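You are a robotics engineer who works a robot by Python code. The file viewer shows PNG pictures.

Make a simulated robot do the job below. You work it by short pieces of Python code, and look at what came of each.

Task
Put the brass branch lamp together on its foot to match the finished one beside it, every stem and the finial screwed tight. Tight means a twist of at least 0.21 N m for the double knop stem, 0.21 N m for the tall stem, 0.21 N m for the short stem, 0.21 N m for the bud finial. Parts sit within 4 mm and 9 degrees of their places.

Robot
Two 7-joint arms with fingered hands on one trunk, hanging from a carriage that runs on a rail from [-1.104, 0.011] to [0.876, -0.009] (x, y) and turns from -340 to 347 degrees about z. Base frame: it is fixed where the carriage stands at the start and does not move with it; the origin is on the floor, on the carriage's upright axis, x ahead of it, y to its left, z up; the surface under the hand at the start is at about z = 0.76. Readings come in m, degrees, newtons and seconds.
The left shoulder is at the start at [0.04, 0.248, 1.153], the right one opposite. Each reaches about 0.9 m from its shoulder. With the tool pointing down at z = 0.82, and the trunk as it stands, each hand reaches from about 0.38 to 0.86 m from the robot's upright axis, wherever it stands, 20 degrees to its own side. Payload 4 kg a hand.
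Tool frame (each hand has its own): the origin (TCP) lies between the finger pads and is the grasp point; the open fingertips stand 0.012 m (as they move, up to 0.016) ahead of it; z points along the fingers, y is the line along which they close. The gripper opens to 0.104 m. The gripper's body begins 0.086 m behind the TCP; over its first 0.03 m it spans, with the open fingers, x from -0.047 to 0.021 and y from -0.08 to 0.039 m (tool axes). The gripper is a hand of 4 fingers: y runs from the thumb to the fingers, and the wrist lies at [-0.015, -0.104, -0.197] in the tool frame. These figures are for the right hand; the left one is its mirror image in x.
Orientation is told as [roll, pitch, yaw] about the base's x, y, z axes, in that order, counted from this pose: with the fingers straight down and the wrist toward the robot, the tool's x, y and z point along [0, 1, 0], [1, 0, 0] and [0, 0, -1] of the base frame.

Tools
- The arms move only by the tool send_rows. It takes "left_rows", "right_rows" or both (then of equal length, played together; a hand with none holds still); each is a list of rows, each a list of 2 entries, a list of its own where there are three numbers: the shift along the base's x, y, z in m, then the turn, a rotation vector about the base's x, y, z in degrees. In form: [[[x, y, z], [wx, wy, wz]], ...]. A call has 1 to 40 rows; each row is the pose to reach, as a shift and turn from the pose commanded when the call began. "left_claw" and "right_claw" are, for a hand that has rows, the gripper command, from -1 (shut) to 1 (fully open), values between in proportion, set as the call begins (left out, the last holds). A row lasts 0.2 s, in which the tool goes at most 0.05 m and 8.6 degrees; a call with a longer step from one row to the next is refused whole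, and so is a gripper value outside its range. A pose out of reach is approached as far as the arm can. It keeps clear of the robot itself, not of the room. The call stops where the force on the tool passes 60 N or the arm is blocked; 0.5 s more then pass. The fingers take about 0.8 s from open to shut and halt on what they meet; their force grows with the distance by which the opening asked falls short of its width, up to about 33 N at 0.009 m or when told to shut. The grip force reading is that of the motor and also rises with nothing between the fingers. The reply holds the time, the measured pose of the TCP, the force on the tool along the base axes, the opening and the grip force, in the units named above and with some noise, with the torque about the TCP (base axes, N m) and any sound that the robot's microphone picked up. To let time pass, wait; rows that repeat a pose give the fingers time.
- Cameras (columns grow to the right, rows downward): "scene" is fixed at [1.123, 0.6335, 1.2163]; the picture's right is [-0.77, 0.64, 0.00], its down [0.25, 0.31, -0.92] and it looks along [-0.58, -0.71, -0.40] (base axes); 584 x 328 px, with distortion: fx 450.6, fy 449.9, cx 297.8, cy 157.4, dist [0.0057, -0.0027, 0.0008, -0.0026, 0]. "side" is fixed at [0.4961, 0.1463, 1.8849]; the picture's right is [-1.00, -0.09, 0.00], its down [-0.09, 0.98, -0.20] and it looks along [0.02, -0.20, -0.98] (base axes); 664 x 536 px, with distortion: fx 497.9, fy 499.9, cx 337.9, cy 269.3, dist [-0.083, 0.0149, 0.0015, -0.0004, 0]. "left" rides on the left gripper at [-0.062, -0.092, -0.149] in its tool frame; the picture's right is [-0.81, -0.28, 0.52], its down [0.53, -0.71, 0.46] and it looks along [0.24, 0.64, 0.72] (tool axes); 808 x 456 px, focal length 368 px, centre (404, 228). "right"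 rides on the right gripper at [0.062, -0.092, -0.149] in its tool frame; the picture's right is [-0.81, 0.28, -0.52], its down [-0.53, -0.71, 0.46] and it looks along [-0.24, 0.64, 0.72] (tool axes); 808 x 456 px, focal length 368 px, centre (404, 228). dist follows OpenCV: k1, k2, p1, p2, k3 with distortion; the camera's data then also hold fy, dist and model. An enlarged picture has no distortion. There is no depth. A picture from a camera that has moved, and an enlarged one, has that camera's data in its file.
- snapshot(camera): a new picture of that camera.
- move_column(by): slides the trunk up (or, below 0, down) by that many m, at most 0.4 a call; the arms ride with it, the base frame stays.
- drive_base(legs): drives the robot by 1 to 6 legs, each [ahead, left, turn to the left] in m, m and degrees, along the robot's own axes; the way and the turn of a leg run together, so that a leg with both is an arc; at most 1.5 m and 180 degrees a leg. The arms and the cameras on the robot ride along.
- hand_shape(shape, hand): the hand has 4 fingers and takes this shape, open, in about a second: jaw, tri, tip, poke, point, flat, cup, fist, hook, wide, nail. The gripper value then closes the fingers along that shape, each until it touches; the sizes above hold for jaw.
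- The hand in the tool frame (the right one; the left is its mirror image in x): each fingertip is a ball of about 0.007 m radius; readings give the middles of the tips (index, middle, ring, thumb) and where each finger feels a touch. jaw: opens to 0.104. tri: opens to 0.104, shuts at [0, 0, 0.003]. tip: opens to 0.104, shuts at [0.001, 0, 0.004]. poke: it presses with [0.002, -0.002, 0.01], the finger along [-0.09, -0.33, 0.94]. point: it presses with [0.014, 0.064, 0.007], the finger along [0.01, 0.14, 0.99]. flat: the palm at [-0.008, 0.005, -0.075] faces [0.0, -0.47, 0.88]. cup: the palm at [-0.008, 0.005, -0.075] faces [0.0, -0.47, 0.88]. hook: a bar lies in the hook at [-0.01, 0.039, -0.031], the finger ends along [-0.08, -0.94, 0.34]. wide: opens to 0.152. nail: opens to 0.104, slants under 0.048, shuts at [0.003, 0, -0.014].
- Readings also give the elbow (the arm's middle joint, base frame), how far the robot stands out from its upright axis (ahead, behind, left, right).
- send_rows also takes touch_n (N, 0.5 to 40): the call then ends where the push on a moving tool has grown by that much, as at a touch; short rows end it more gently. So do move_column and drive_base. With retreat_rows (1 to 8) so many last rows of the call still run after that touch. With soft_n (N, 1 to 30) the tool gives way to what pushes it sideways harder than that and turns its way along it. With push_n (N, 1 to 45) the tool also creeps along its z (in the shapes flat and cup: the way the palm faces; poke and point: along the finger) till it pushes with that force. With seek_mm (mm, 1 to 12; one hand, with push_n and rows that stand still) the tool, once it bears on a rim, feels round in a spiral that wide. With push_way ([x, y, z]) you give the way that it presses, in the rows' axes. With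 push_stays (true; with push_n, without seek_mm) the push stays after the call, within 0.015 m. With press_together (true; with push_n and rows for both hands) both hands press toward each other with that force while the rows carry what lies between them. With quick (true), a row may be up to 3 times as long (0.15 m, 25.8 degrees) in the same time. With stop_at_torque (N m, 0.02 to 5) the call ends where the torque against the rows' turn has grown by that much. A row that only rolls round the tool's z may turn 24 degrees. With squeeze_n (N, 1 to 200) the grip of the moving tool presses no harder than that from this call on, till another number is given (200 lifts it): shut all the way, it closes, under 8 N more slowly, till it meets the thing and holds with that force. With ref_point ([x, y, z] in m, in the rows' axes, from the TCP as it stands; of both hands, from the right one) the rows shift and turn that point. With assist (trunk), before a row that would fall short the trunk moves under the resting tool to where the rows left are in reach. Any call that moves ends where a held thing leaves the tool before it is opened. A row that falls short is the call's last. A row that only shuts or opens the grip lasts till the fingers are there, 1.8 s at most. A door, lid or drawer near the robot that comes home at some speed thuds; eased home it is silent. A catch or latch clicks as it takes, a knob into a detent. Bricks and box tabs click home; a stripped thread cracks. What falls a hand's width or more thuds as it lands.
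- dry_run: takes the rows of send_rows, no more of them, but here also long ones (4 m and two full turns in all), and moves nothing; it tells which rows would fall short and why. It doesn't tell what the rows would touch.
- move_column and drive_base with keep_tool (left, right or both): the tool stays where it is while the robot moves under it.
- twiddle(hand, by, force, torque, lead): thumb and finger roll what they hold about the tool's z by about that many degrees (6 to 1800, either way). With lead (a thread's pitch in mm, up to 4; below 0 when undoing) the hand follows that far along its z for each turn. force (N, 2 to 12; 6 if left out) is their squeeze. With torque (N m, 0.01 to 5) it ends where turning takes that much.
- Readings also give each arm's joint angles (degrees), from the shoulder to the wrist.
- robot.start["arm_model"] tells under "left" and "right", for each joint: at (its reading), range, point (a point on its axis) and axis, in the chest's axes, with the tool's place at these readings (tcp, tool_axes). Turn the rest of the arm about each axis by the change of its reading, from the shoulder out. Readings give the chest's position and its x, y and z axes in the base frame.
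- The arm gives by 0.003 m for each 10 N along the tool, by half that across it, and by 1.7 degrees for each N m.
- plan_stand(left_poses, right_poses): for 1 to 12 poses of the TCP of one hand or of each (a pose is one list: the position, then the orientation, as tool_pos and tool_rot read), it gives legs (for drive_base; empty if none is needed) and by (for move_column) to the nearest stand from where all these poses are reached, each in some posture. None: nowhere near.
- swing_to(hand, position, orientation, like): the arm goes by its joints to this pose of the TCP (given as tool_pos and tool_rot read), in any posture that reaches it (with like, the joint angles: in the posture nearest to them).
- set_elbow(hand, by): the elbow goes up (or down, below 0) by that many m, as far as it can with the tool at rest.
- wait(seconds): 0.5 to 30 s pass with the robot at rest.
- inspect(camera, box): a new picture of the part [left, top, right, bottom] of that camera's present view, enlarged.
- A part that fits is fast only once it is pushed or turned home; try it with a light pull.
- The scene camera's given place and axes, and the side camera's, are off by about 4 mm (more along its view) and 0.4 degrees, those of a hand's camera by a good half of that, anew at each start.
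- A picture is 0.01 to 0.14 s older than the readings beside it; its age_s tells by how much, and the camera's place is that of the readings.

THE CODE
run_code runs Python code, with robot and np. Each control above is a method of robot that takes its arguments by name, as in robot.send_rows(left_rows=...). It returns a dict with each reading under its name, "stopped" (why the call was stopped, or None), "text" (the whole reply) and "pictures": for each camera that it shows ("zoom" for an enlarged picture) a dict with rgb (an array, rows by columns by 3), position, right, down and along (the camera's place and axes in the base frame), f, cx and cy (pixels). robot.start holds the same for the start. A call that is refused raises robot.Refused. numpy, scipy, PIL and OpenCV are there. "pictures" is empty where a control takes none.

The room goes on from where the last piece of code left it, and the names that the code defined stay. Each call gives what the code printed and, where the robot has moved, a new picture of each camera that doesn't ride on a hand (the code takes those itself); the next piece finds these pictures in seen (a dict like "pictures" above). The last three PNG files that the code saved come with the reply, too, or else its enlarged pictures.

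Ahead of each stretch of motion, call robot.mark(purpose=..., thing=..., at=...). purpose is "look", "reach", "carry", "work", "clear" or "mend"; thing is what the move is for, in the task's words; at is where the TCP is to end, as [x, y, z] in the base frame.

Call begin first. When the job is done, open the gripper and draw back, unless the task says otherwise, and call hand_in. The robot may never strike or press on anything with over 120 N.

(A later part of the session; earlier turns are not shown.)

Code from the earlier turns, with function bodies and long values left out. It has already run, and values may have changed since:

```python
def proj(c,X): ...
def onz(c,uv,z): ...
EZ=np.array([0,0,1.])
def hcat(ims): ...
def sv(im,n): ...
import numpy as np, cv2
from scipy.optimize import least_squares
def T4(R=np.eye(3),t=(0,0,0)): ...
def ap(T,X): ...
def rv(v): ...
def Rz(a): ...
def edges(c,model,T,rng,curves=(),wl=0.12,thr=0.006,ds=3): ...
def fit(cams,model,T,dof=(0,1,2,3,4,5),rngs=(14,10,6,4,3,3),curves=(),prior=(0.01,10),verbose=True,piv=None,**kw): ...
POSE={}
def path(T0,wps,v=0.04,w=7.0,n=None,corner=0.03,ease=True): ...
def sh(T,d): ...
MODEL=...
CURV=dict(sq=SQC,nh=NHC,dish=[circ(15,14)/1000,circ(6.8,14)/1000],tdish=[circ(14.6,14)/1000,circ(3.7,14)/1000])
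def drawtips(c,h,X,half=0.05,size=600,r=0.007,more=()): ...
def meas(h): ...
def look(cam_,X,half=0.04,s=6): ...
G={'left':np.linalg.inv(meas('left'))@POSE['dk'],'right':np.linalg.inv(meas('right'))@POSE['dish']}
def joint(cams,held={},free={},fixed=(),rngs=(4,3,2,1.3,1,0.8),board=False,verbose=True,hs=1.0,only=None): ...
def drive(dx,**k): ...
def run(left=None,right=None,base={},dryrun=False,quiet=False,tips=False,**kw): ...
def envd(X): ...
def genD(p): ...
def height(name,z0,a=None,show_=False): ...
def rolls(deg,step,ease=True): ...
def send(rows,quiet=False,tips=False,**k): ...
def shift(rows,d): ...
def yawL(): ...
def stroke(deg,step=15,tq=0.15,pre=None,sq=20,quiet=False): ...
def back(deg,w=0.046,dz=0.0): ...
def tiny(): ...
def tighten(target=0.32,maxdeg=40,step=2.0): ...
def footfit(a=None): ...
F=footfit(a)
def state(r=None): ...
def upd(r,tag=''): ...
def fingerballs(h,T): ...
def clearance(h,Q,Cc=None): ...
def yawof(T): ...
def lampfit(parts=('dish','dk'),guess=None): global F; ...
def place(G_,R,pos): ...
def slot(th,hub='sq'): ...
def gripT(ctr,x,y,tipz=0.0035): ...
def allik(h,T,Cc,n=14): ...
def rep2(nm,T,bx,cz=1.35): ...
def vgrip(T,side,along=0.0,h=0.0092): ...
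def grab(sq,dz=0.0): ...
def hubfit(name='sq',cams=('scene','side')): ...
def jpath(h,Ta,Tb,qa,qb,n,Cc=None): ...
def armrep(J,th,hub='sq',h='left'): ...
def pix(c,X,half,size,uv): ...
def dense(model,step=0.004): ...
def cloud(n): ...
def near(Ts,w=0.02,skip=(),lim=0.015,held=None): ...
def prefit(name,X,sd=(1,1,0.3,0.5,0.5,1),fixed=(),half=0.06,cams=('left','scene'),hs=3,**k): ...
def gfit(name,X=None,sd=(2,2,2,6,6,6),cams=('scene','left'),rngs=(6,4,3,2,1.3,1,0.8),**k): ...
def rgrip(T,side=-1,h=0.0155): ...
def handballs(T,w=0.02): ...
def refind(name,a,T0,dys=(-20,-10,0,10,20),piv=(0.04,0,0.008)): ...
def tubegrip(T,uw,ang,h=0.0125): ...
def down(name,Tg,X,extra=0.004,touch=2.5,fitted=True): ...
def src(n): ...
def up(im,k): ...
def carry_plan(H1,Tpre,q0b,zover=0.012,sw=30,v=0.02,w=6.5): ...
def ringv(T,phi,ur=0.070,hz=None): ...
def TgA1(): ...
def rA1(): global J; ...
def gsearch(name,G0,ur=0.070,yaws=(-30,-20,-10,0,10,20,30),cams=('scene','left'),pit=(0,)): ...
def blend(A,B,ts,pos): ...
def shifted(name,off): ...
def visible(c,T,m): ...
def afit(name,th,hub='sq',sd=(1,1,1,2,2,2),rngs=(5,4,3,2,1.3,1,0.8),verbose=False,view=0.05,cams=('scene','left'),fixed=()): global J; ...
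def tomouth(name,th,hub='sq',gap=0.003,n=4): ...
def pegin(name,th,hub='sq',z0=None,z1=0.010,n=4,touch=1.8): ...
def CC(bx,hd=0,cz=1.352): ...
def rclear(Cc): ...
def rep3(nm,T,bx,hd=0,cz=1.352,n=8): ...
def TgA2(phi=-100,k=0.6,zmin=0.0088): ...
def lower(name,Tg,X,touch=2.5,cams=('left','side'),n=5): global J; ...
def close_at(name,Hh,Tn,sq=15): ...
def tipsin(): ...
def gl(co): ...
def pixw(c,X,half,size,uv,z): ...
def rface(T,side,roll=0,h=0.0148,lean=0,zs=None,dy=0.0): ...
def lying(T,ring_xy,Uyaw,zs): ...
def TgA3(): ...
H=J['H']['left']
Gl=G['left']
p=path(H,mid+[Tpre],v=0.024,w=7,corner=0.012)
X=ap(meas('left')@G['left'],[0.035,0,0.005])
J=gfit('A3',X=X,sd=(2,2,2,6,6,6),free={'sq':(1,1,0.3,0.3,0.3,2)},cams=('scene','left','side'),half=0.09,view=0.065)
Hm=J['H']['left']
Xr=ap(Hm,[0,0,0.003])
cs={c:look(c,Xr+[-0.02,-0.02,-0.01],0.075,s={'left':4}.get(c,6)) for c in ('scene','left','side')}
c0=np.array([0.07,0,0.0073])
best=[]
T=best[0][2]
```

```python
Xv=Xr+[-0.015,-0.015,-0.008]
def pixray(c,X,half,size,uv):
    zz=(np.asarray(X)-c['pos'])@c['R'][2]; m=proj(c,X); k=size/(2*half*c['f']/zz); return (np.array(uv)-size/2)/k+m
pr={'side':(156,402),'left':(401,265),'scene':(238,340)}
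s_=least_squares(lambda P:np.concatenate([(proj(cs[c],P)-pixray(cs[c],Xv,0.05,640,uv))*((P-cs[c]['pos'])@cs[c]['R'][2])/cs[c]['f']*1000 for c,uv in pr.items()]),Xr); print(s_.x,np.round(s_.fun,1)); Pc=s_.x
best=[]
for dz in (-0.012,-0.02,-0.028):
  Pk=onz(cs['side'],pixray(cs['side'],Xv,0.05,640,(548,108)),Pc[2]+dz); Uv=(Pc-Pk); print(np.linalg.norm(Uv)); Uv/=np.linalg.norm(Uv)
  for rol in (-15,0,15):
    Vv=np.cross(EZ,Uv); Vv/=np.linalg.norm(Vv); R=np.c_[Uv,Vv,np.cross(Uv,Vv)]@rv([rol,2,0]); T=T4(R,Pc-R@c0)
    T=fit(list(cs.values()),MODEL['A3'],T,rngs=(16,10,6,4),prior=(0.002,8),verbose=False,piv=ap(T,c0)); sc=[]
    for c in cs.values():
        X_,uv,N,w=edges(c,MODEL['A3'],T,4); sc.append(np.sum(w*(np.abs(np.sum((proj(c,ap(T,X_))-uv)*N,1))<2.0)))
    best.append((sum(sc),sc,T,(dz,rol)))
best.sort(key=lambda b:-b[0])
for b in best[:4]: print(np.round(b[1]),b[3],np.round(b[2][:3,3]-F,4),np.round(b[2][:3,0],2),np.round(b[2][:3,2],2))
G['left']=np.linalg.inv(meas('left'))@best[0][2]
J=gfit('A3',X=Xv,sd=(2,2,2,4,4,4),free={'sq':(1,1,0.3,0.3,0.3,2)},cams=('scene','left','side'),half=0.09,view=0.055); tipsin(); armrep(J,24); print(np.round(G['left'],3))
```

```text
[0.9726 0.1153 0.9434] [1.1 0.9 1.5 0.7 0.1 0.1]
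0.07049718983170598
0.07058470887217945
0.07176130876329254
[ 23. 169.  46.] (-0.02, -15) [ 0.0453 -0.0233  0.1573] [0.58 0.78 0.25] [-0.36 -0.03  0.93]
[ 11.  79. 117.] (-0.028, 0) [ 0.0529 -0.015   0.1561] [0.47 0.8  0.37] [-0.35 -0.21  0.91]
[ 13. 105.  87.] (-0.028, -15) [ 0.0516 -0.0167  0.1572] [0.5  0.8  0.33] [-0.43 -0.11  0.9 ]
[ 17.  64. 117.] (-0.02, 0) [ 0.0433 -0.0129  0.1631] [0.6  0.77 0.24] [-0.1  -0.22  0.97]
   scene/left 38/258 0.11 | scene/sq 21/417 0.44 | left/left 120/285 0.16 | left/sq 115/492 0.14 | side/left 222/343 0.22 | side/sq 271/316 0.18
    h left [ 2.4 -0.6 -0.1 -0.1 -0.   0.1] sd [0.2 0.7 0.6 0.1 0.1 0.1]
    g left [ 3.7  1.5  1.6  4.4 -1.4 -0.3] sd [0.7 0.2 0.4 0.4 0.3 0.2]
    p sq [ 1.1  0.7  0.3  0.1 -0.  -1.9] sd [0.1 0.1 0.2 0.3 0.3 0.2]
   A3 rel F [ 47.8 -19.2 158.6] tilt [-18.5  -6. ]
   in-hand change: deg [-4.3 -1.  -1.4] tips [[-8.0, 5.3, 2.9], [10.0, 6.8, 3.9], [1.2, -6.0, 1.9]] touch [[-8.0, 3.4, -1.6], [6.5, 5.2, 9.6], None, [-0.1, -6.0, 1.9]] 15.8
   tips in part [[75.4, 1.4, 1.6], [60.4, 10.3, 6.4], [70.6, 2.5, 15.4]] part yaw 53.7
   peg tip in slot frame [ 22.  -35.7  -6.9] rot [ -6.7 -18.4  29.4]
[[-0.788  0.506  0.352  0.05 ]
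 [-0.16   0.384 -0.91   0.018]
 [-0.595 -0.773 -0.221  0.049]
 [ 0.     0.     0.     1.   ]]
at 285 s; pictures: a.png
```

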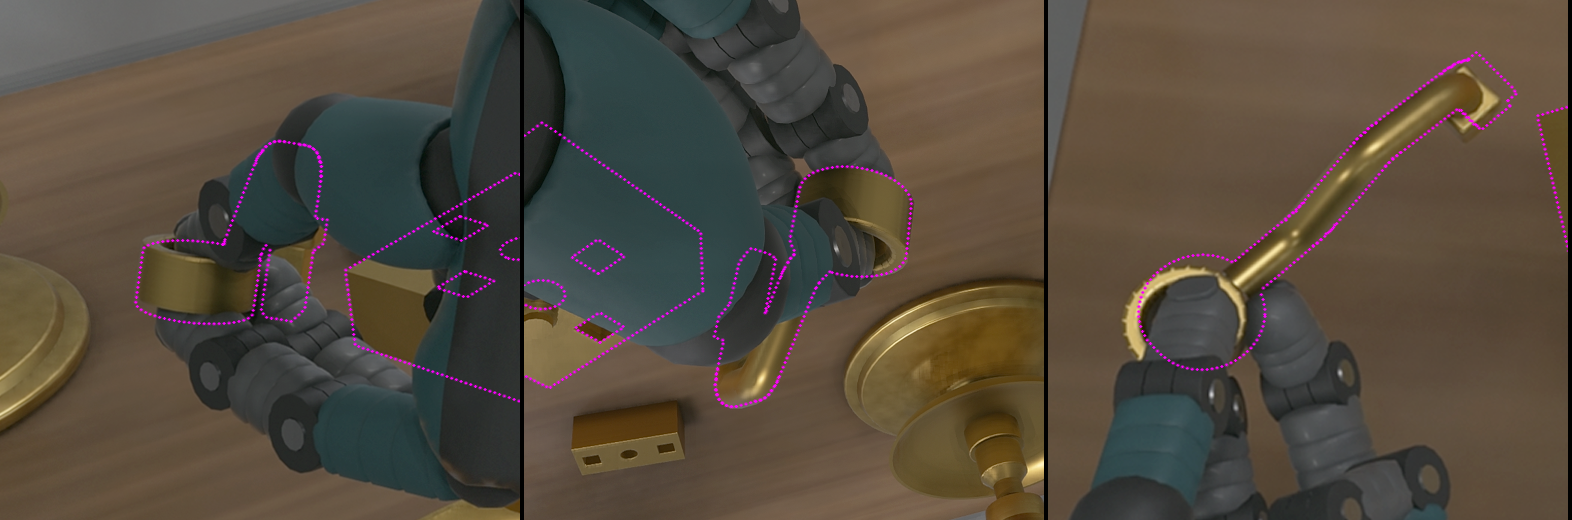

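```python
def score(Jx,name,cams):
    sc=[]
    for k in cams:
        c=Jx['C'][k]; T=Jx['W']['left']; X_,uv,N,w=edges(c,MODEL[name],T,4); sc.append(round(float(np.sum(w*(np.abs(np.sum((proj(c,ap(T,X_))-uv)*N,1))<1.5)))))
    return sc
def multi(name,G0,cs,starts,hub='sq',sd=(3,3,3,6,6,6),rngs=(5,4,3,2,1.3,1,0.8),ur=0.07):
    out=[]; c0=np.array([ur,0,0.0073])
    for d,rv_ in starts:
        R=rv(rv_); G1=G0@T4(R,c0-R@c0+np.array(d)/1000)
        Jx=joint(cs,held={'left':(MODEL[name],G1,(),sd)},free={hub:(2,2,0.3,0.3,0.3,2)},hs=3,rngs=rngs,verbose=False); sc=score(Jx,name,cs); out.append((sum(sc),sc,Jx,(d,rv_)))
    out.sort(key=lambda b:-b[0])
    for b in out[:4]: print(b[1],b[3],end=''); armrep(b[2],24)
    return out[0][2]
cs2={c:look(c,Xv+[-0.02,0,0],0.1,s={'left':4}.get(c,6)) for c in ('left','side')}
starts=[(d,(r_,p_,0)) for d in ((0,0,0),(1.5,-2,0)) for r_ in (-8,0,8) for p_ in (-4,4)]
J=multi('A3',G['left'],cs2,starts); G['left']=J['G']['left']; tipsin()
sv(hcat([drawtips(J['C'][c],None,Xv+[-0.015,0,0],0.06,size=760,more=[(MODEL['A3'],J['W']['left'],()),(MODEL['sq'],J['P']['sq'],CURV['sq'])]) for c in cs2]),'a.png')
print(np.round(J['H']['left'][:3,3]-meas('left')[:3,3],4),np.round(J['P']['sq'][:3,3]-F,4),yawof(J['P']['sq']))
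```

```text
[161, 204] ((0, 0, 0), (0, -4, 0))   peg tip in slot frame [ 24.6 -33.5  -5.2] rot [ -6.3 -18.9  29.2]
[159, 204] ((0, 0, 0), (8, -4, 0))   peg tip in slot frame [ 24.6 -33.5  -5.2] rot [ -6.3 -18.8  29.2]
[158, 204] ((1.5, -2, 0), (8, -4, 0))   peg tip in slot frame [ 24.6 -33.5  -5.2] rot [ -6.3 -18.8  29.2]
[156, 204] ((0, 0, 0), (8, 4, 0))   peg tip in slot frame [ 24.5 -33.5  -5.1] rot [ -6.3 -18.8  29.2]
   tips in part [[73.5, 0.9, 0.6], [58.5, 9.8, 5.4], [68.8, 2.0, 14.3]] part yaw 53.6
[0.0036 0.0004 0.0007] [ 0.0006 -0.0006  0.1291] 22.489920821845928
at 285 s; pictures: a.png
```

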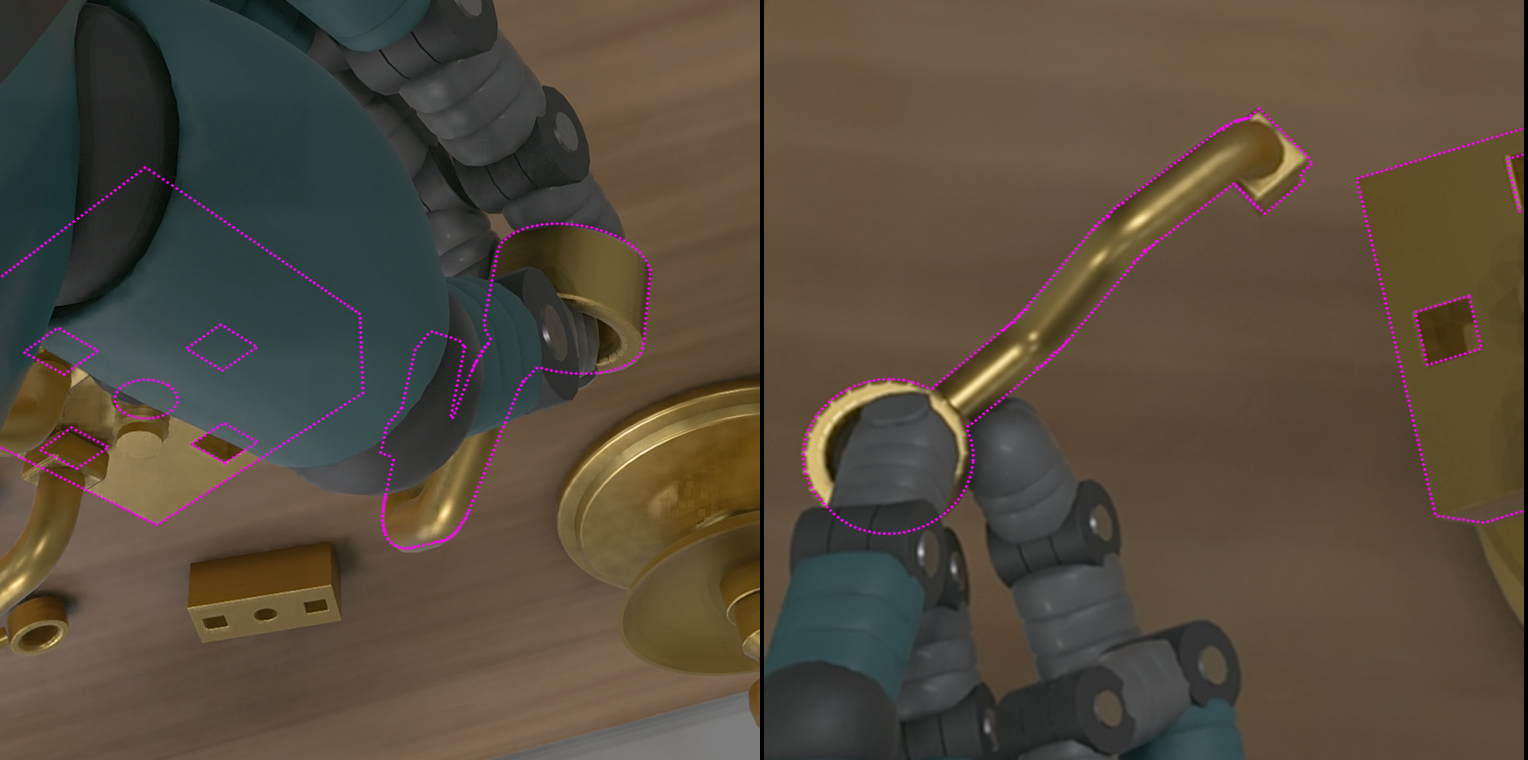

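```python
POSE['sq']=J['P']['sq']; H=J['H']['left']; Gl=G['left']; S=slot(24)
Tpre=place(Gl,S[:3,:3],S[:3,3]+[0,0,0.0173+0.014]); Tin=place(Gl,S[:3,:3],S[:3,3]); print(np.round(Tpre,3))
for bx in (0.364,0.41,0.45): rep3('in',Tin,bx,n=6)
p=path(H,blend(H,Tpre,[0.5],[(H[:3,3]+Tpre[:3,3])/2+[0.004,0,0.012]])+[Tpre],v=0.01,w=4.5); print(len(p))
near(p,w=0.002,skip=('A3',),held=('A3',Gl),lim=0.04); run(left=p+[sh(Tpre,[0,0,-0.015]),Tin],base={'left':H},dryrun=True)
```

```text
[[-0.919 -0.302 -0.255  0.969]
 [ 0.168  0.287 -0.943  0.117]
 [ 0.358 -0.909 -0.213  0.945]
 [ 0.     0.     0.     1.   ]]
in bx 0.364 hd 0 cz 1.352 right {'wall': (0.069, 'elbow')}
in bx 0.41 hd 0 cz 1.352 right {'wall': (0.069, 'elbow')}
      [  47.   15.  -36.   39. -104.   97.  -85.] sw 40 elb [0.7  0.31 1.15] {}
      [ 47.  15. -36.  39.  76. -97.  95.] sw 40 elb [0.7  0.31 1.15] {}
      [ 51.  19. -52.  39.  91. -92.  96.] sw 56 elb [0.71 0.33 1.17] {}
in bx 0.45 hd 0 cz 1.352 right {'wall': (0.069, 'elbow')}
      [  37.   20.  -34.   58. -104.   98.  -77.] sw 40 elb [0.7  0.35 1.12] {}
      [ 37.  20. -34.  57.  76. -98. 103.] sw 40 elb [0.7  0.35 1.12] {}
      [ 55.  32. -76.  57. 112. -80. 101.] sw 80 elb [0.73 0.39 1.19] {}
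12
  near {'A1': (np.float64(34.2), 'held', 11), 'A4': (np.float64(20.2), 'held', 11), 'dk': (np.float64(13.6), 'held', 11), 'sq': (np.float64(7.2), 'held', 2)}
14 rows: left hand would fall short: row 13, 14 (row 13: the arm is stretched; short by 0.014 m and 1.0 degrees; the last pose is in reach with the trunk moved by -0.05 m; with assist the robot looks for a place from which the rows are in reach)
at 285 s; pictures: scene, side
```

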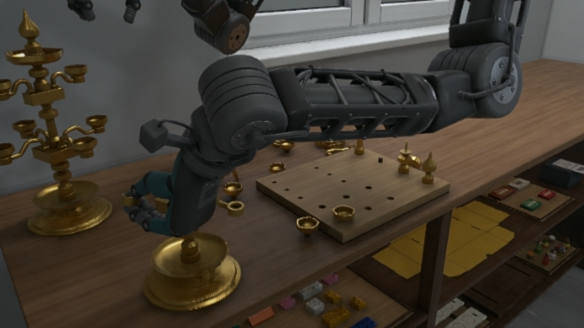

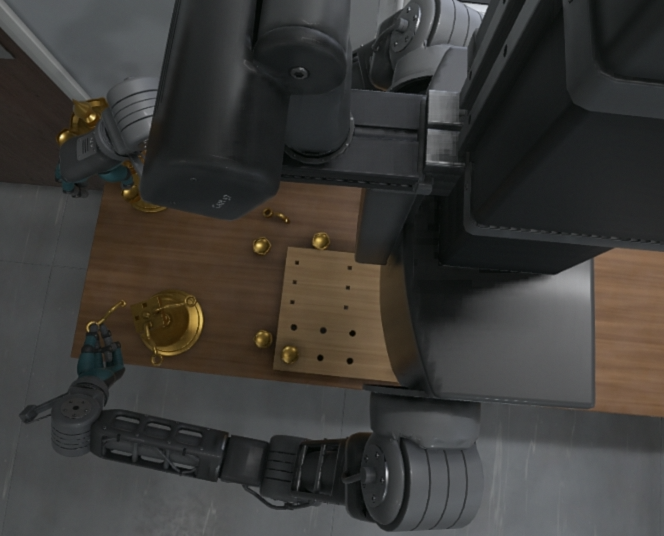

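```python
robot.mark(purpose='carry',thing='long arm to the square hub',at=Tin[:3,3].round(3).tolist())
dH=H[:3,3]-meas('left')[:3,3]
r=drive(0.07); H=sh(meas('left'),dH)
p=path(H,blend(H,Tpre,[0.7],[Tpre[:3,3]+[0.02,0.001,0.012]])+[Tpre],v=0.014,w=4.5); print(len(p))
near(p,w=0.002,skip=('A3',),held=('A3',Gl),lim=0.04)
if run(left=p+[sh(Tpre,[0,0,-0.015]),Tin],base={'left':H},dryrun=True):
    r=run(left=p,base={'left':H},tips=True)
    Xv=S[:3,3]+0.035*S[:3,0]+[0,0,0.025]
    cs2={c:look(c,Xv,0.1,s={'left':4}.get(c,6)) for c in ('left','side')}
    J=multi('A3',G['left'],cs2,[((0,0,0),(r_,p_,y_)) for r_ in (-4,4) for p_ in (-4,4) for y_ in (-5,5)]); G['left']=J['G']['left']; tipsin()
    sv(hcat([drawtips(J['C'][c],None,Xv,0.06,size=760,more=[(MODEL['A3'],J['W']['left'],()),(MODEL['sq'],J['P']['sq'],CURV['sq'])]) for c in cs2]),'a.png')
```

```text
t=286.1  {'stands out': [0.636, 0.094, 0.372, 0.38], 'chest position': [0.4347, -0.0037, 1.352], 'stops so far': 2}
  left tool_pos=[1.0346,0.1145,0.9472] tool_rot=[5.7,76.9,114.6] force=[-0.2,0.6,-0.7] torque=[0.05,-0.01,-0.01] width=0.0021 finger_force=16.4 joint angles=[21.6,11.9,-9.9,79.4,51.0,-81.7,116.9] elbow=[0.6202,0.3081,1.0683]
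  right tool_pos=[0.9634,-0.1015,1.1469] tool_rot=[-1.4,-8.7,12.1] force=[0.1,0.5,0.0] torque=[0.02,-0.01,-0.04] width=0.051 finger_force=0.1 joint angles=[27.7,13.5,-26.3,123.0,10.3,-97.5,21.9] elbow=[0.6501,-0.3146,1.0809]
11
  near {'A1': (np.float64(34.2), 'held', 10), 'A4': (np.float64(20.2), 'held', 10), 'dk': (np.float64(13.6), 'held', 10), 'sq': (np.float64(14.1), 'held', 10)}
13 rows: every row is in reach
   left rows 11 err mm [-2.2  0.9 -2.2] deg [-0.1  0.1  0. ]
t=288.8  {'left joints allow a turn': [160.0, -30.0], 'stands out': [0.68, 0.094, 0.391, 0.38], 'chest position': [0.4357, -0.0057, 1.3511], 'stops so far': 2}
  left tool_pos=[0.9657,0.1172,0.947] tool_rot=[59.5,65.4,136.7] force=[0.8,-0.3,-1.3] torque=[-0.05,-0.02,-0.03] width=0.0007 finger_force=15.7 shape=tri fingertips=[[-0.0093,0.0051,0.0032],[0.0089,0.0014,0.0008],[0.0252,-0.0051,-0.0648],[-0.0015,-0.0034,0.0012]] touch=[[-0.007,0.0045,0.0021],[0.0053,-0.0003,-0.0015],None,[-0.0023,-0.002,-0.0021]] joint angles=[36.1,15.0,-20.5,59.2,65.3,-107.5,103.2] elbow=[0.6842,0.3199,1.1148]
[191, 183] ((0, 0, 0), (4, -4, 5))   peg tip in slot frame [ 7.5 -5.8  6.4] rot [ 4.8 -3.4  8.1]
[112, 137] ((0, 0, 0), (-4, 4, 5))   peg tip in slot frame [ 1.9 -6.9 16.9] rot [0.3 5.3 7.1]
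[103, 131] ((0, 0, 0), (4, 4, 5))   peg tip in slot frame [ 0.7 -3.6 16.1] rot [5.1 5.5 5.7]
[93, 68] ((0, 0, 0), (4, 4, -5))   peg tip in slot frame [-3.9  6.1 22.4] rot [ 3.2 10.5 -5.6]
   tips in part [[69.3, -1.4, 1.8], [59.3, 10.7, 11.9], [66.9, 2.2, 12.6]] part yaw 30.4
at 289 s; pictures: scene, side, a.png
```

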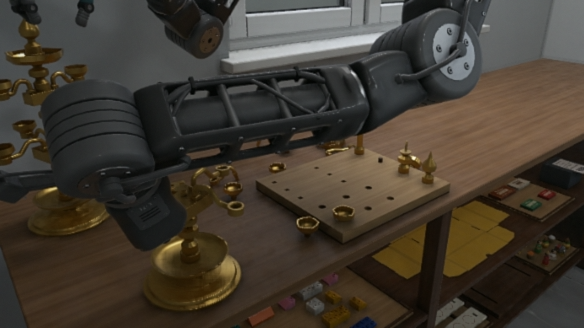

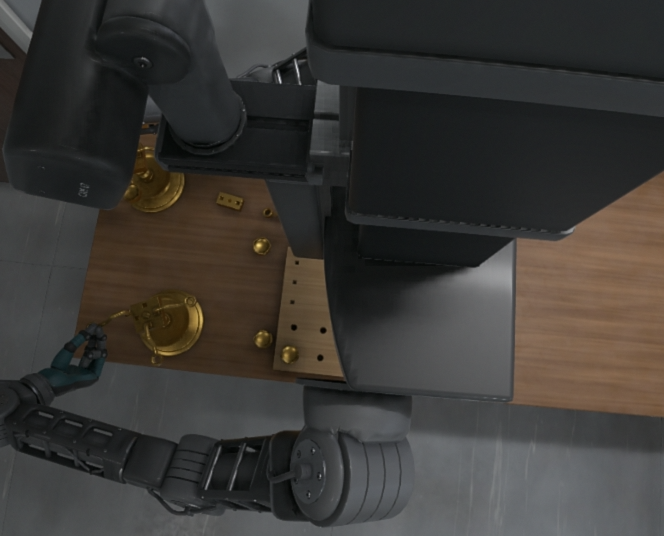

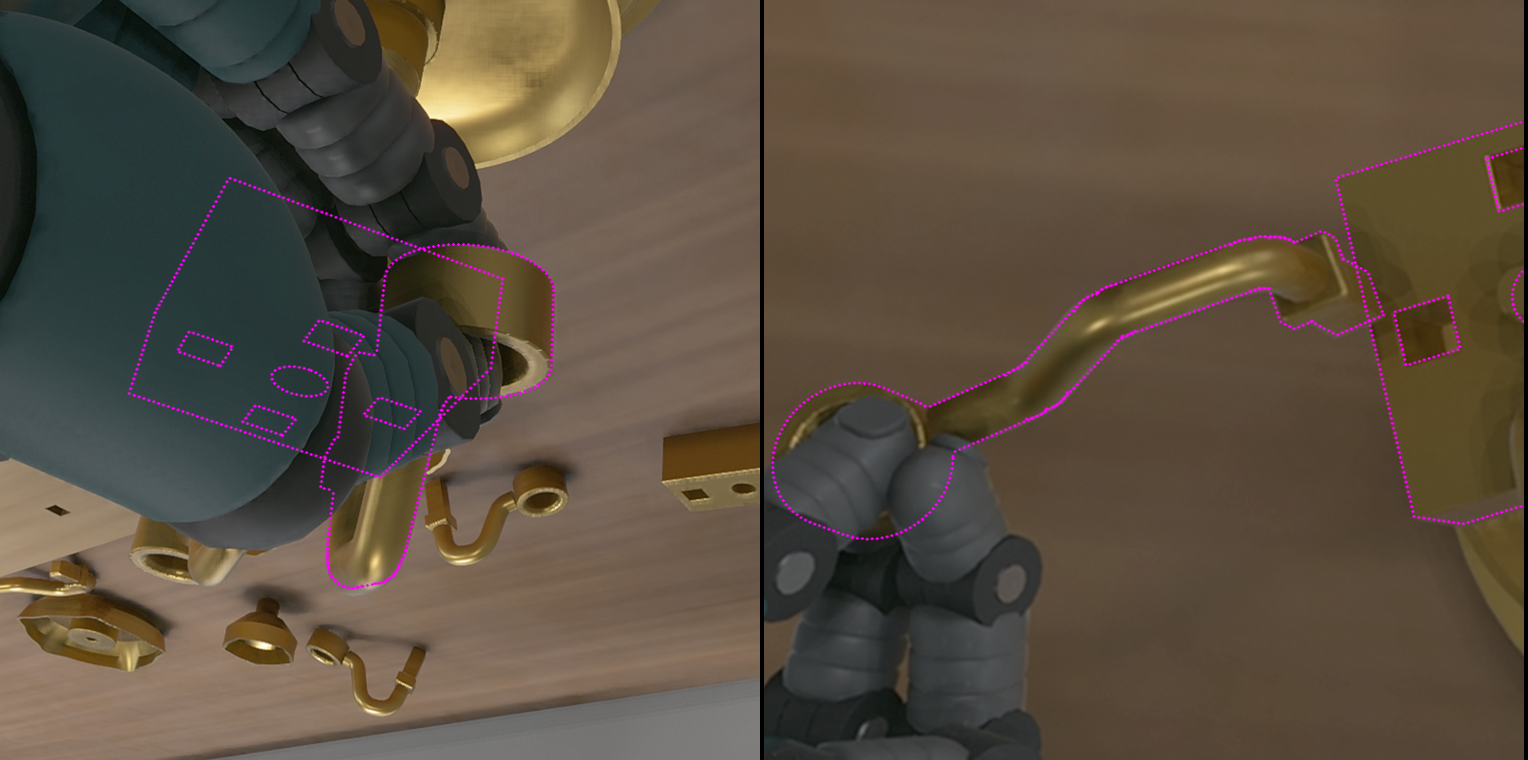

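```python
sc=look('scene',S[:3,3]+[0,0,0.01],0.06)
sv(drawtips(sc,None,S[:3,3]+[0,0,0.01],0.045,size=800,more=[(MODEL['A3'],J['W']['left'],()),(MODEL['sq'],J['P']['sq'],CURV['sq'])]),'a.png')
print(np.round(J['H']['left'][:3,3]-meas('left')[:3,3],4),np.round(J['P']['sq'][:3,3]-F,4),yawof(J['P']['sq']))
```

```text
[0.0026 0.0001 0.0005] [ 0.0006 -0.0007  0.1291] 22.430915839252833
at 289 s; pictures: a.png
```

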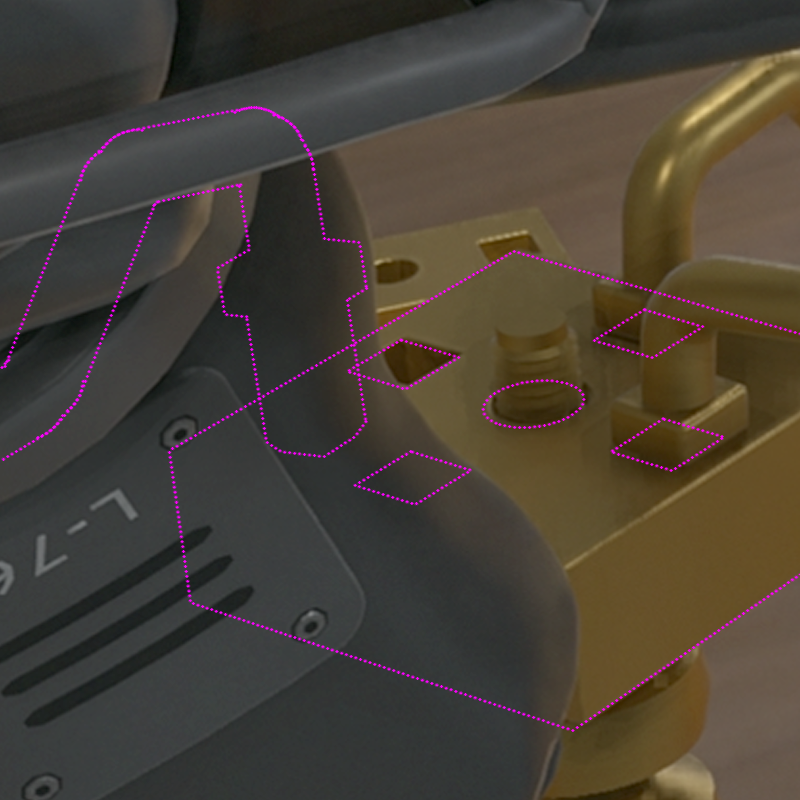

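```python
def m3(starts=None,view=0.045,fixed=()):
    global J
    S=slot(24); Xv=S[:3,3]+0.03*S[:3,0]+[0,0,0.018]
    cs2={c:look(c,Xv,0.1,s={'left':4}.get(c,6)) for c in ('left','side')}
    J=multi('A3',G['left'],cs2,starts or [((0,0,0),(0,p_,y_)) for p_ in (-2,1.5) for y_ in (-2,2)],sd=(2,2,2,4,4,4),rngs=(4,3,2,1.3,1,0.8)); G['left']=J['G']['left']; tipsin()
    sv(hcat([drawtips(J['C']['left'],None,Xv,0.06,size=700,more=[(MODEL['A3'],J['W']['left'],()),(MODEL['sq'],J['P']['sq'],CURV['sq'])]),drawtips(J['C']['side'],None,S[:3,3]+0.012*S[:3,0],0.03,size=700,more=[(MODEL['A3'],J['W']['left'],()),(MODEL['sq'],J['P']['sq'],CURV['sq'])])]),'a.png')
    print(np.round(J['H']['left'][:3,3]-meas('left')[:3,3],4),np.round(J['P']['sq'][:3,3]-F,4),yawof(J['P']['sq']))
POSE['sq']=J['P']['sq']; S=slot(24); H=J['H']['left']
T=place(G['left'],S[:3,:3],S[:3,3]+[0,0,0.0173+0.005]); p=path(H,[T],n=5)
if run(left=p+[sh(T,[0,0,-0.022])],base={'left':H},dryrun=True):
    r=run(left=p,base={'left':H},touch_n=3,tips=True); m3()
```

```text
6 rows: every row is in reach
   left rows 5 err mm [-2.5 -0.7 -0.5] deg [ 0.3 -0.2  0.2]
t=290.3  {'left joints allow a turn': [140.0, -10.0], 'stands out': [0.693, 0.094, 0.377, 0.381], 'chest position': [0.4352, -0.0045, 1.3532], 'stops so far': 2}
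  left tool_pos=[0.962,0.114,0.9411] tool_rot=[71.7,68.2,140.0] force=[0.4,-0.8,-0.8] torque=[0.01,-0.04,0.02] width=0.0006 finger_force=16.4 shape=tri fingertips=[[-0.0093,0.0051,0.0032],[0.0088,0.0009,0.0019],[0.0252,-0.0051,-0.0648],[-0.0007,-0.0043,0.0006]] touch=[[-0.0068,0.0037,0.0009],[0.0045,0.0001,-0.0003],None,[-0.0016,-0.0021,-0.0026]] joint angles=[42.3,12.9,-24.5,45.5,68.4,-108.8,90.6] elbow=[0.7077,0.3059,1.1333]
[165, 187] ((0, 0, 0), (0, 1.5, 2))   peg tip in slot frame [ 1.3 -4.2  1.1] rot [-3.  -4.6  1.5]
[158, 192] ((0, 0, 0), (0, -2, 2))   peg tip in slot frame [ 1.3 -4.1  0.8] rot [-2.9 -4.9  1.6]
[147, 191] ((0, 0, 0), (0, -2, -2))   peg tip in slot frame [ 1.4 -4.1  0.8] rot [-2.9 -5.   1.6]
[100, 191] ((0, 0, 0), (0, 1.5, -2))   peg tip in slot frame [-1.8 -2.5  9. ] rot [-2.9  1.5  0.3]
   tips in part [[67.1, -1.5, 0.0], [57.5, 9.2, 11.9], [65.7, 2.1, 12.5]] part yaw 24.2
[ 0.0005 -0.0016  0.0003] [ 0.0005 -0.0007  0.1292] 22.555615188063793
at 290 s; pictures: scene, side, a.png
```

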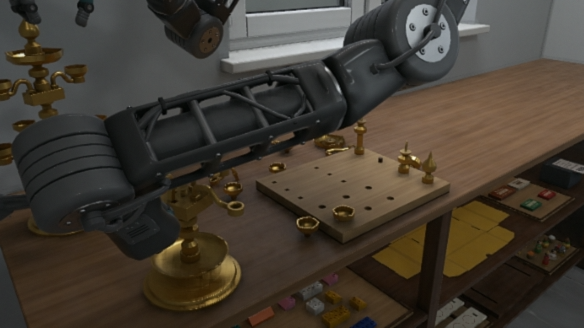

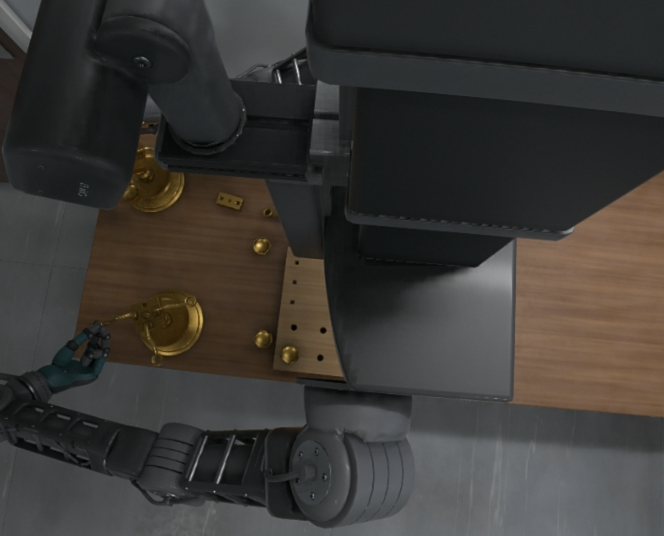

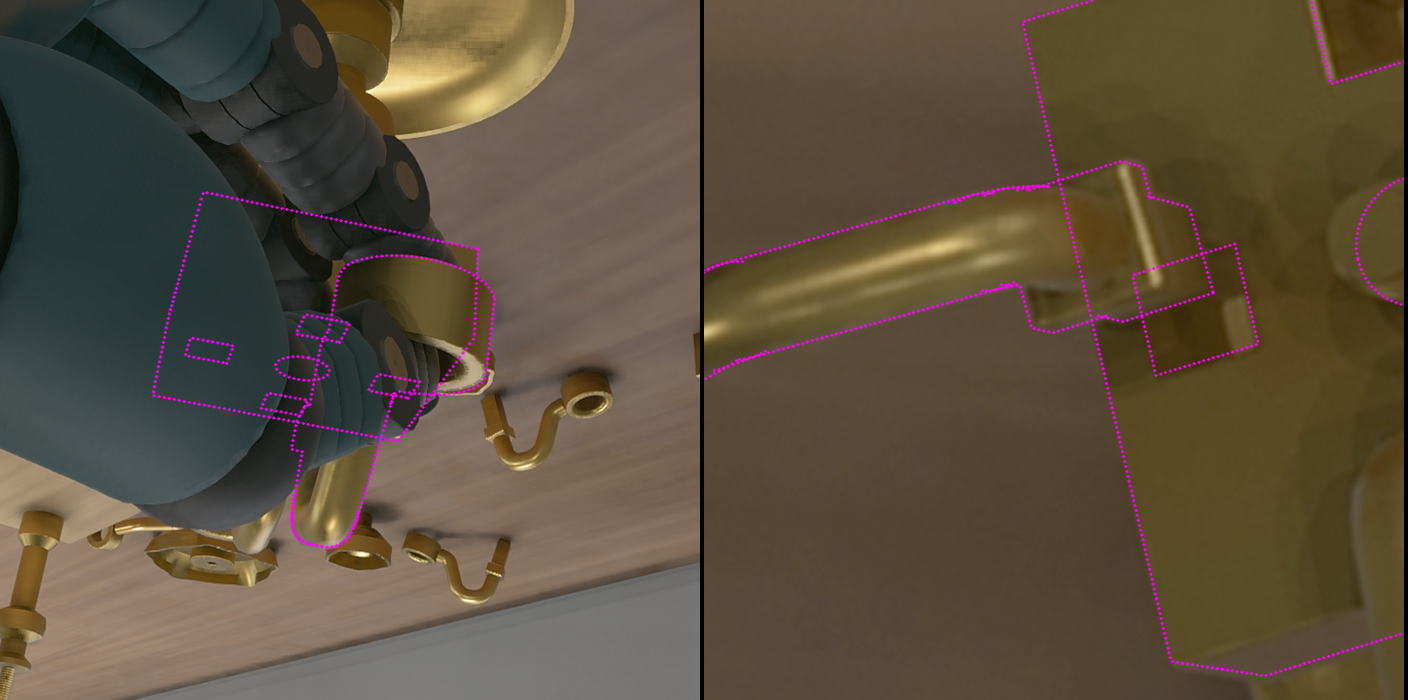

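```python
def tiperr():
    P0=POSE['sq']; POSE['sq']=J['P']['sq']; S=slot(24); POSE['sq']=P0
    return S,ap(np.linalg.inv(S)@J['W']['left'],[0,0,-0.0173])
S,e=tiperr(); d=-S[:3,0]*e[0]-S[:3,1]*e[1]+[0,0,0.0008]; print(d)
r=send([[(d*0.5).tolist(),[0,0,0]],[d.tolist(),[0,0,0]]],tips=True,touch_n=3); m3([((0,0,0),(0,p_,0)) for p_ in (-2,0,1.5)])
```

```text
[-0.0028  0.0034  0.0008]
t=291.2  {'left joints allow a turn': [140.0, -10.0], 'stands out': [0.691, 0.094, 0.38, 0.381], 'chest position': [0.4352, -0.0043, 1.3532], 'stops so far': 2}
  left tool_pos=[0.9585,0.1181,0.9434] tool_rot=[72.9,68.3,140.6] force=[-0.1,0.6,-1.0] torque=[-0.02,-0.04,0.01] width=0.0006 finger_force=16.3 shape=tri fingertips=[[-0.0093,0.0051,0.0032],[0.0088,0.0009,0.0019],[0.0252,-0.0051,-0.0648],[-0.0007,-0.0043,0.0006]] touch=[[-0.007,0.0041,0.001],[0.005,-0.0001,-0.0002],None,[-0.0028,-0.0026,-0.0016]] joint angles=[42.0,13.3,-24.4,45.7,68.8,-109.4,90.1] elbow=[0.705,0.3078,1.1358]
[145, 184] ((0, 0, 0), (0, 1.5, 0))   peg tip in slot frame [-0.4  1.7  1.4] rot [-2.8 -4.7  0.8]
[137, 184] ((0, 0, 0), (0, 0, 0))   peg tip in slot frame [-0.4  1.6  1.4] rot [-2.8 -4.7  0.8]
[125, 183] ((0, 0, 0), (0, -2, 0))   peg tip in slot frame [-0.2  1.6  1.1] rot [-2.8 -4.8  0.8]
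   tips in part [[67.2, -1.7, 0.0], [57.7, 9.1, 11.8], [65.9, 2.0, 12.4]] part yaw 23.7
[ 0.0008 -0.0016 -0.0016] [ 0.0005 -0.0008  0.1292] 22.77320267870661
at 291 s; pictures: scene, side, a.png
```

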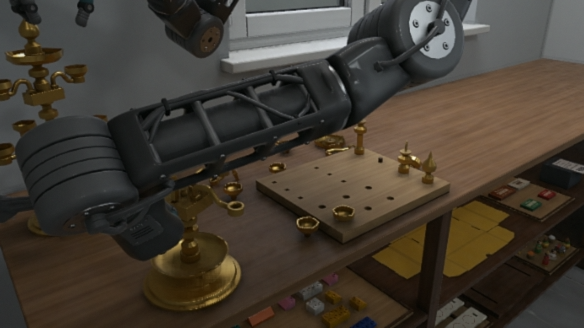

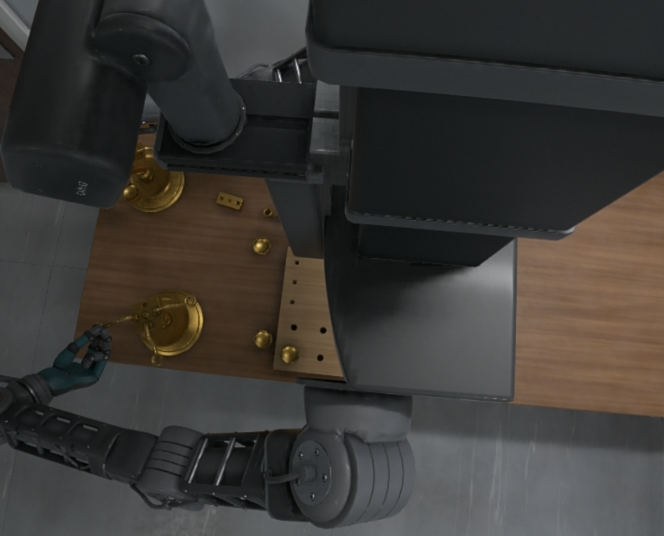

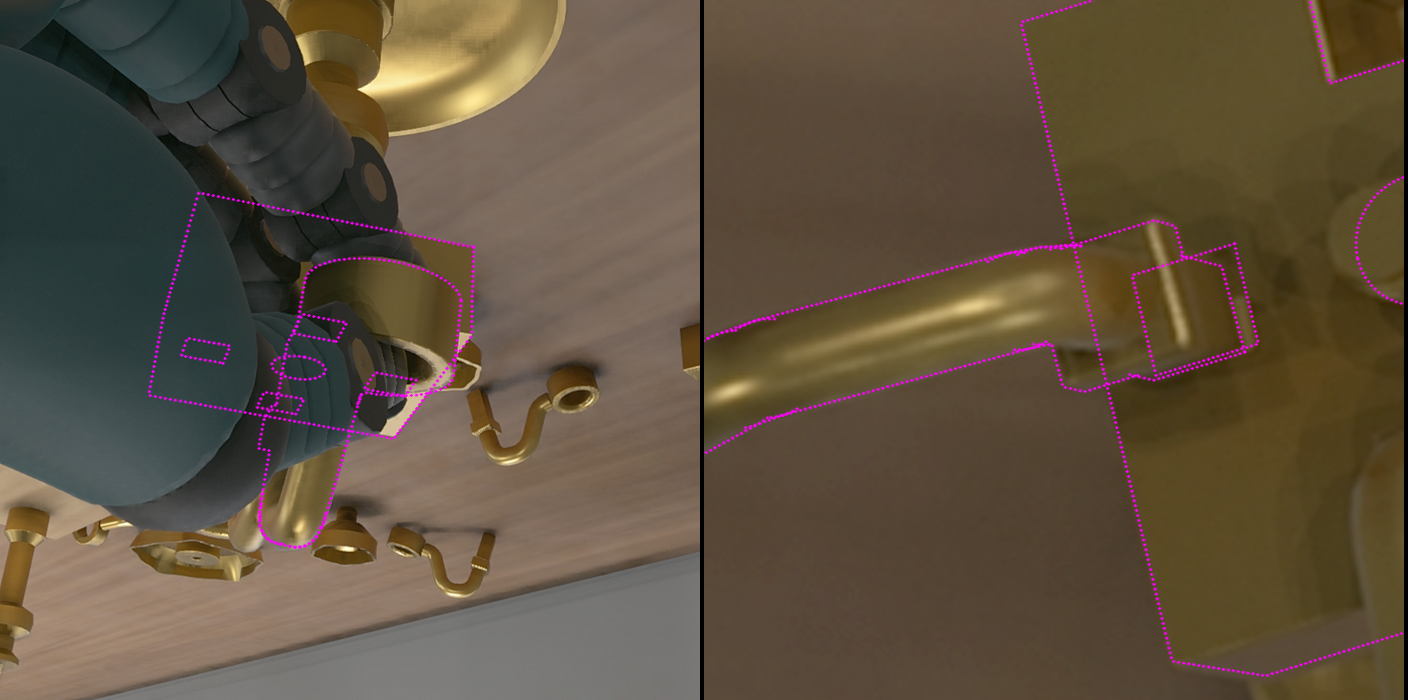

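```python
S,e=tiperr(); d=-S[:3,0]*e[0]-S[:3,1]*e[1]*0.9; w_=J['W']['left'][:3,2]
rows=[[d.tolist(),[0,0,0]]]+[[(d-w_*k*0.002).tolist(),[0,0,0]] for k in (0.5,1.5,2.5,3.5)]
r=send(rows,tips=True,touch_n=2.0); m3([((0,0,0),(0,p_,0)) for p_ in (-2,0,2,5)])
```

```text
t=292.6  {'left joints allow a turn': [140.0, -10.0], 'stands out': [0.694, 0.094, 0.375, 0.381], 'chest position': [0.4353, -0.0043, 1.3532], 'stops so far': 2}
  left tool_pos=[0.9599,0.1162,0.935] tool_rot=[72.9,68.3,140.7] force=[-0.1,1.4,-0.6] torque=[0.03,-0.06,-0.01] width=0.001 finger_force=16.1 shape=tri fingertips=[[-0.0066,0.0053,0.0034],[0.0088,0.0009,0.0019],[0.0252,-0.0051,-0.0648],[-0.0007,-0.0043,0.0006]] touch=[[-0.0044,0.0047,0.0011],[0.0047,0.0008,0.002],None,[-0.0014,-0.0008,-0.0031]] joint angles=[43.1,12.5,-24.8,42.7,68.2,-108.4,88.5] elbow=[0.7127,0.3069,1.1375]
[168, 185] ((0, 0, 0), (0, 5, 0))   peg tip in slot frame [ 0.   0.1 -2.4] rot [ 1.  -1.3  3.6]
[167, 183] ((0, 0, 0), (0, -2, 0))   peg tip in slot frame [ 0.   0.1 -2.5] rot [ 1.  -1.4  3.6]
[155, 184] ((0, 0, 0), (0, 0, 0))   peg tip in slot frame [ 0.   0.1 -2.5] rot [ 0.9 -1.3  3.6]
[153, 184] ((0, 0, 0), (0, 2, 0))   peg tip in slot frame [ 0.   0.1 -2.5] rot [ 0.9 -1.3  3.6]
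   tips in part [[65.5, -1.3, 1.5], [57.6, 8.8, 11.2], [65.6, 1.5, 12.8]] part yaw 25.8
[ 0.0015 -0.0012 -0.0003] [ 0.0002 -0.0012  0.1292] 22.139152300963367
at 294 s; pictures: scene, side, a.png
```

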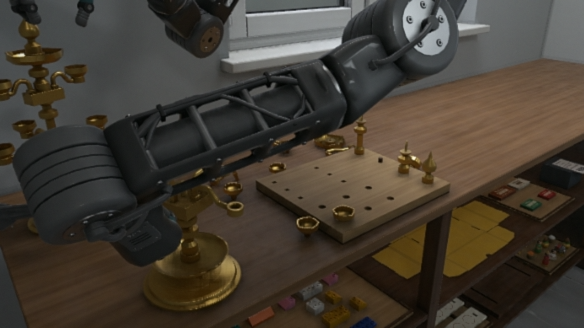

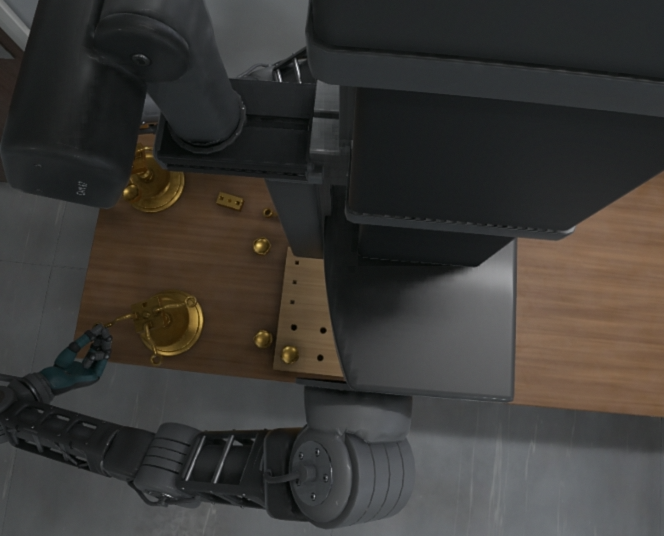

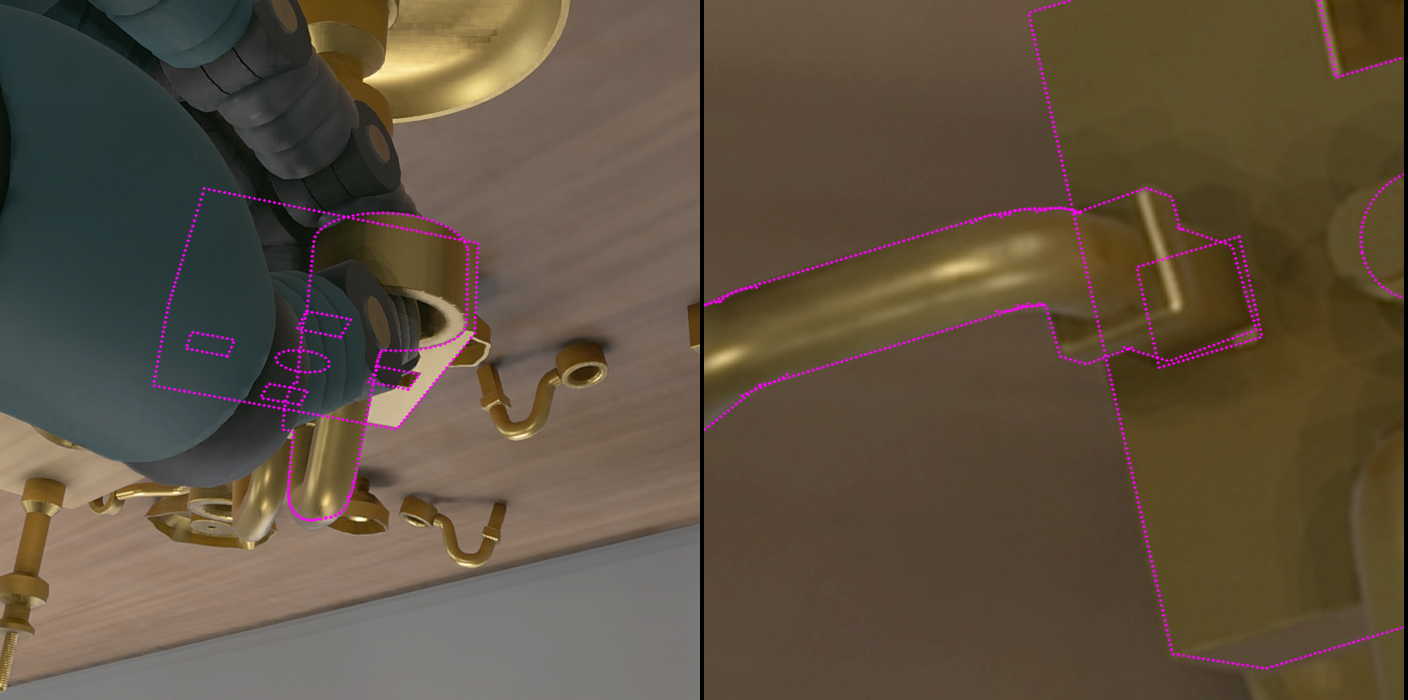

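```python
S,e=tiperr(); d=S[:3,1]*0.0006+S[:3,0]*0.0002
rows=[[(d-np.array([0,0,k*0.002])).tolist(),[0,0,0]] for k in (0.5,1.5,2.5,3.0)]
r=send(rows,tips=True,touch_n=2.5); m3([((0,0,0),(0,p_,0)) for p_ in (-2,0,2,5)])
```

```text
t=297.9 STOP: stopped in row 4 (left hand): the force on the tool changed by as much as was asked; the commanded pose now lies on the row's line, as far along as th {'left joints allow a turn': [140.0, -10.0], 'stands out': [0.694, 0.094, 0.374, 0.381], 'chest position': [0.4355, -0.0042, 1.3532], 'stops so far': 2}
  left tool_pos=[0.9606,0.1174,0.9332] tool_rot=[73.2,68.2,140.9] force=[0.9,0.4,1.4] torque=[-0.05,0.12,-0.04] width=0.0 finger_force=15.8 shape=tri fingertips=[[-0.0083,0.0051,0.0043],[0.0103,0.0018,0.0029],[0.0252,-0.0051,-0.0648],[-0.0012,-0.0039,0.0015]] touch=[[-0.0088,0.006,-0.0005],[0.0047,0.0021,0.0019],None,[0.0,-0.0017,0.0025]] joint angles=[43.2,12.4,-24.9,41.8,68.1,-108.2,87.9] elbow=[0.7141,0.3031,1.137]
[176, 177] ((0, 0, 0), (0, -2, 0))   peg tip in slot frame [ 0.7  0.6 -9.8] rot [-4.3 -5.2  0.3]
[99, 157] ((0, 0, 0), (0, 0, 0))   peg tip in slot frame [-0.6  1.3 -5. ] rot [-4.1 -1.5  0.2]
[97, 159] ((0, 0, 0), (0, 2, 0))   peg tip in slot frame [-1.1  1.6 -3.6] rot [-4.2 -0.5 -0.1]
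[97, 153] ((0, 0, 0), (0, 5, 0))   peg tip in slot frame [ 0.1  1.7 -2.7] rot [-4.2 -0.4  0.1]
   tips in part [[66.0, -2.6, 1.6], [56.4, 8.8, 13.2], [65.9, 0.1, 13.0]] part yaw 24.4
[ 0.0002 -0.0008 -0.0007] [ 0.0012 -0.001   0.1292] 23.91855441301731
at 300 s; pictures: scene, side, a.png
```

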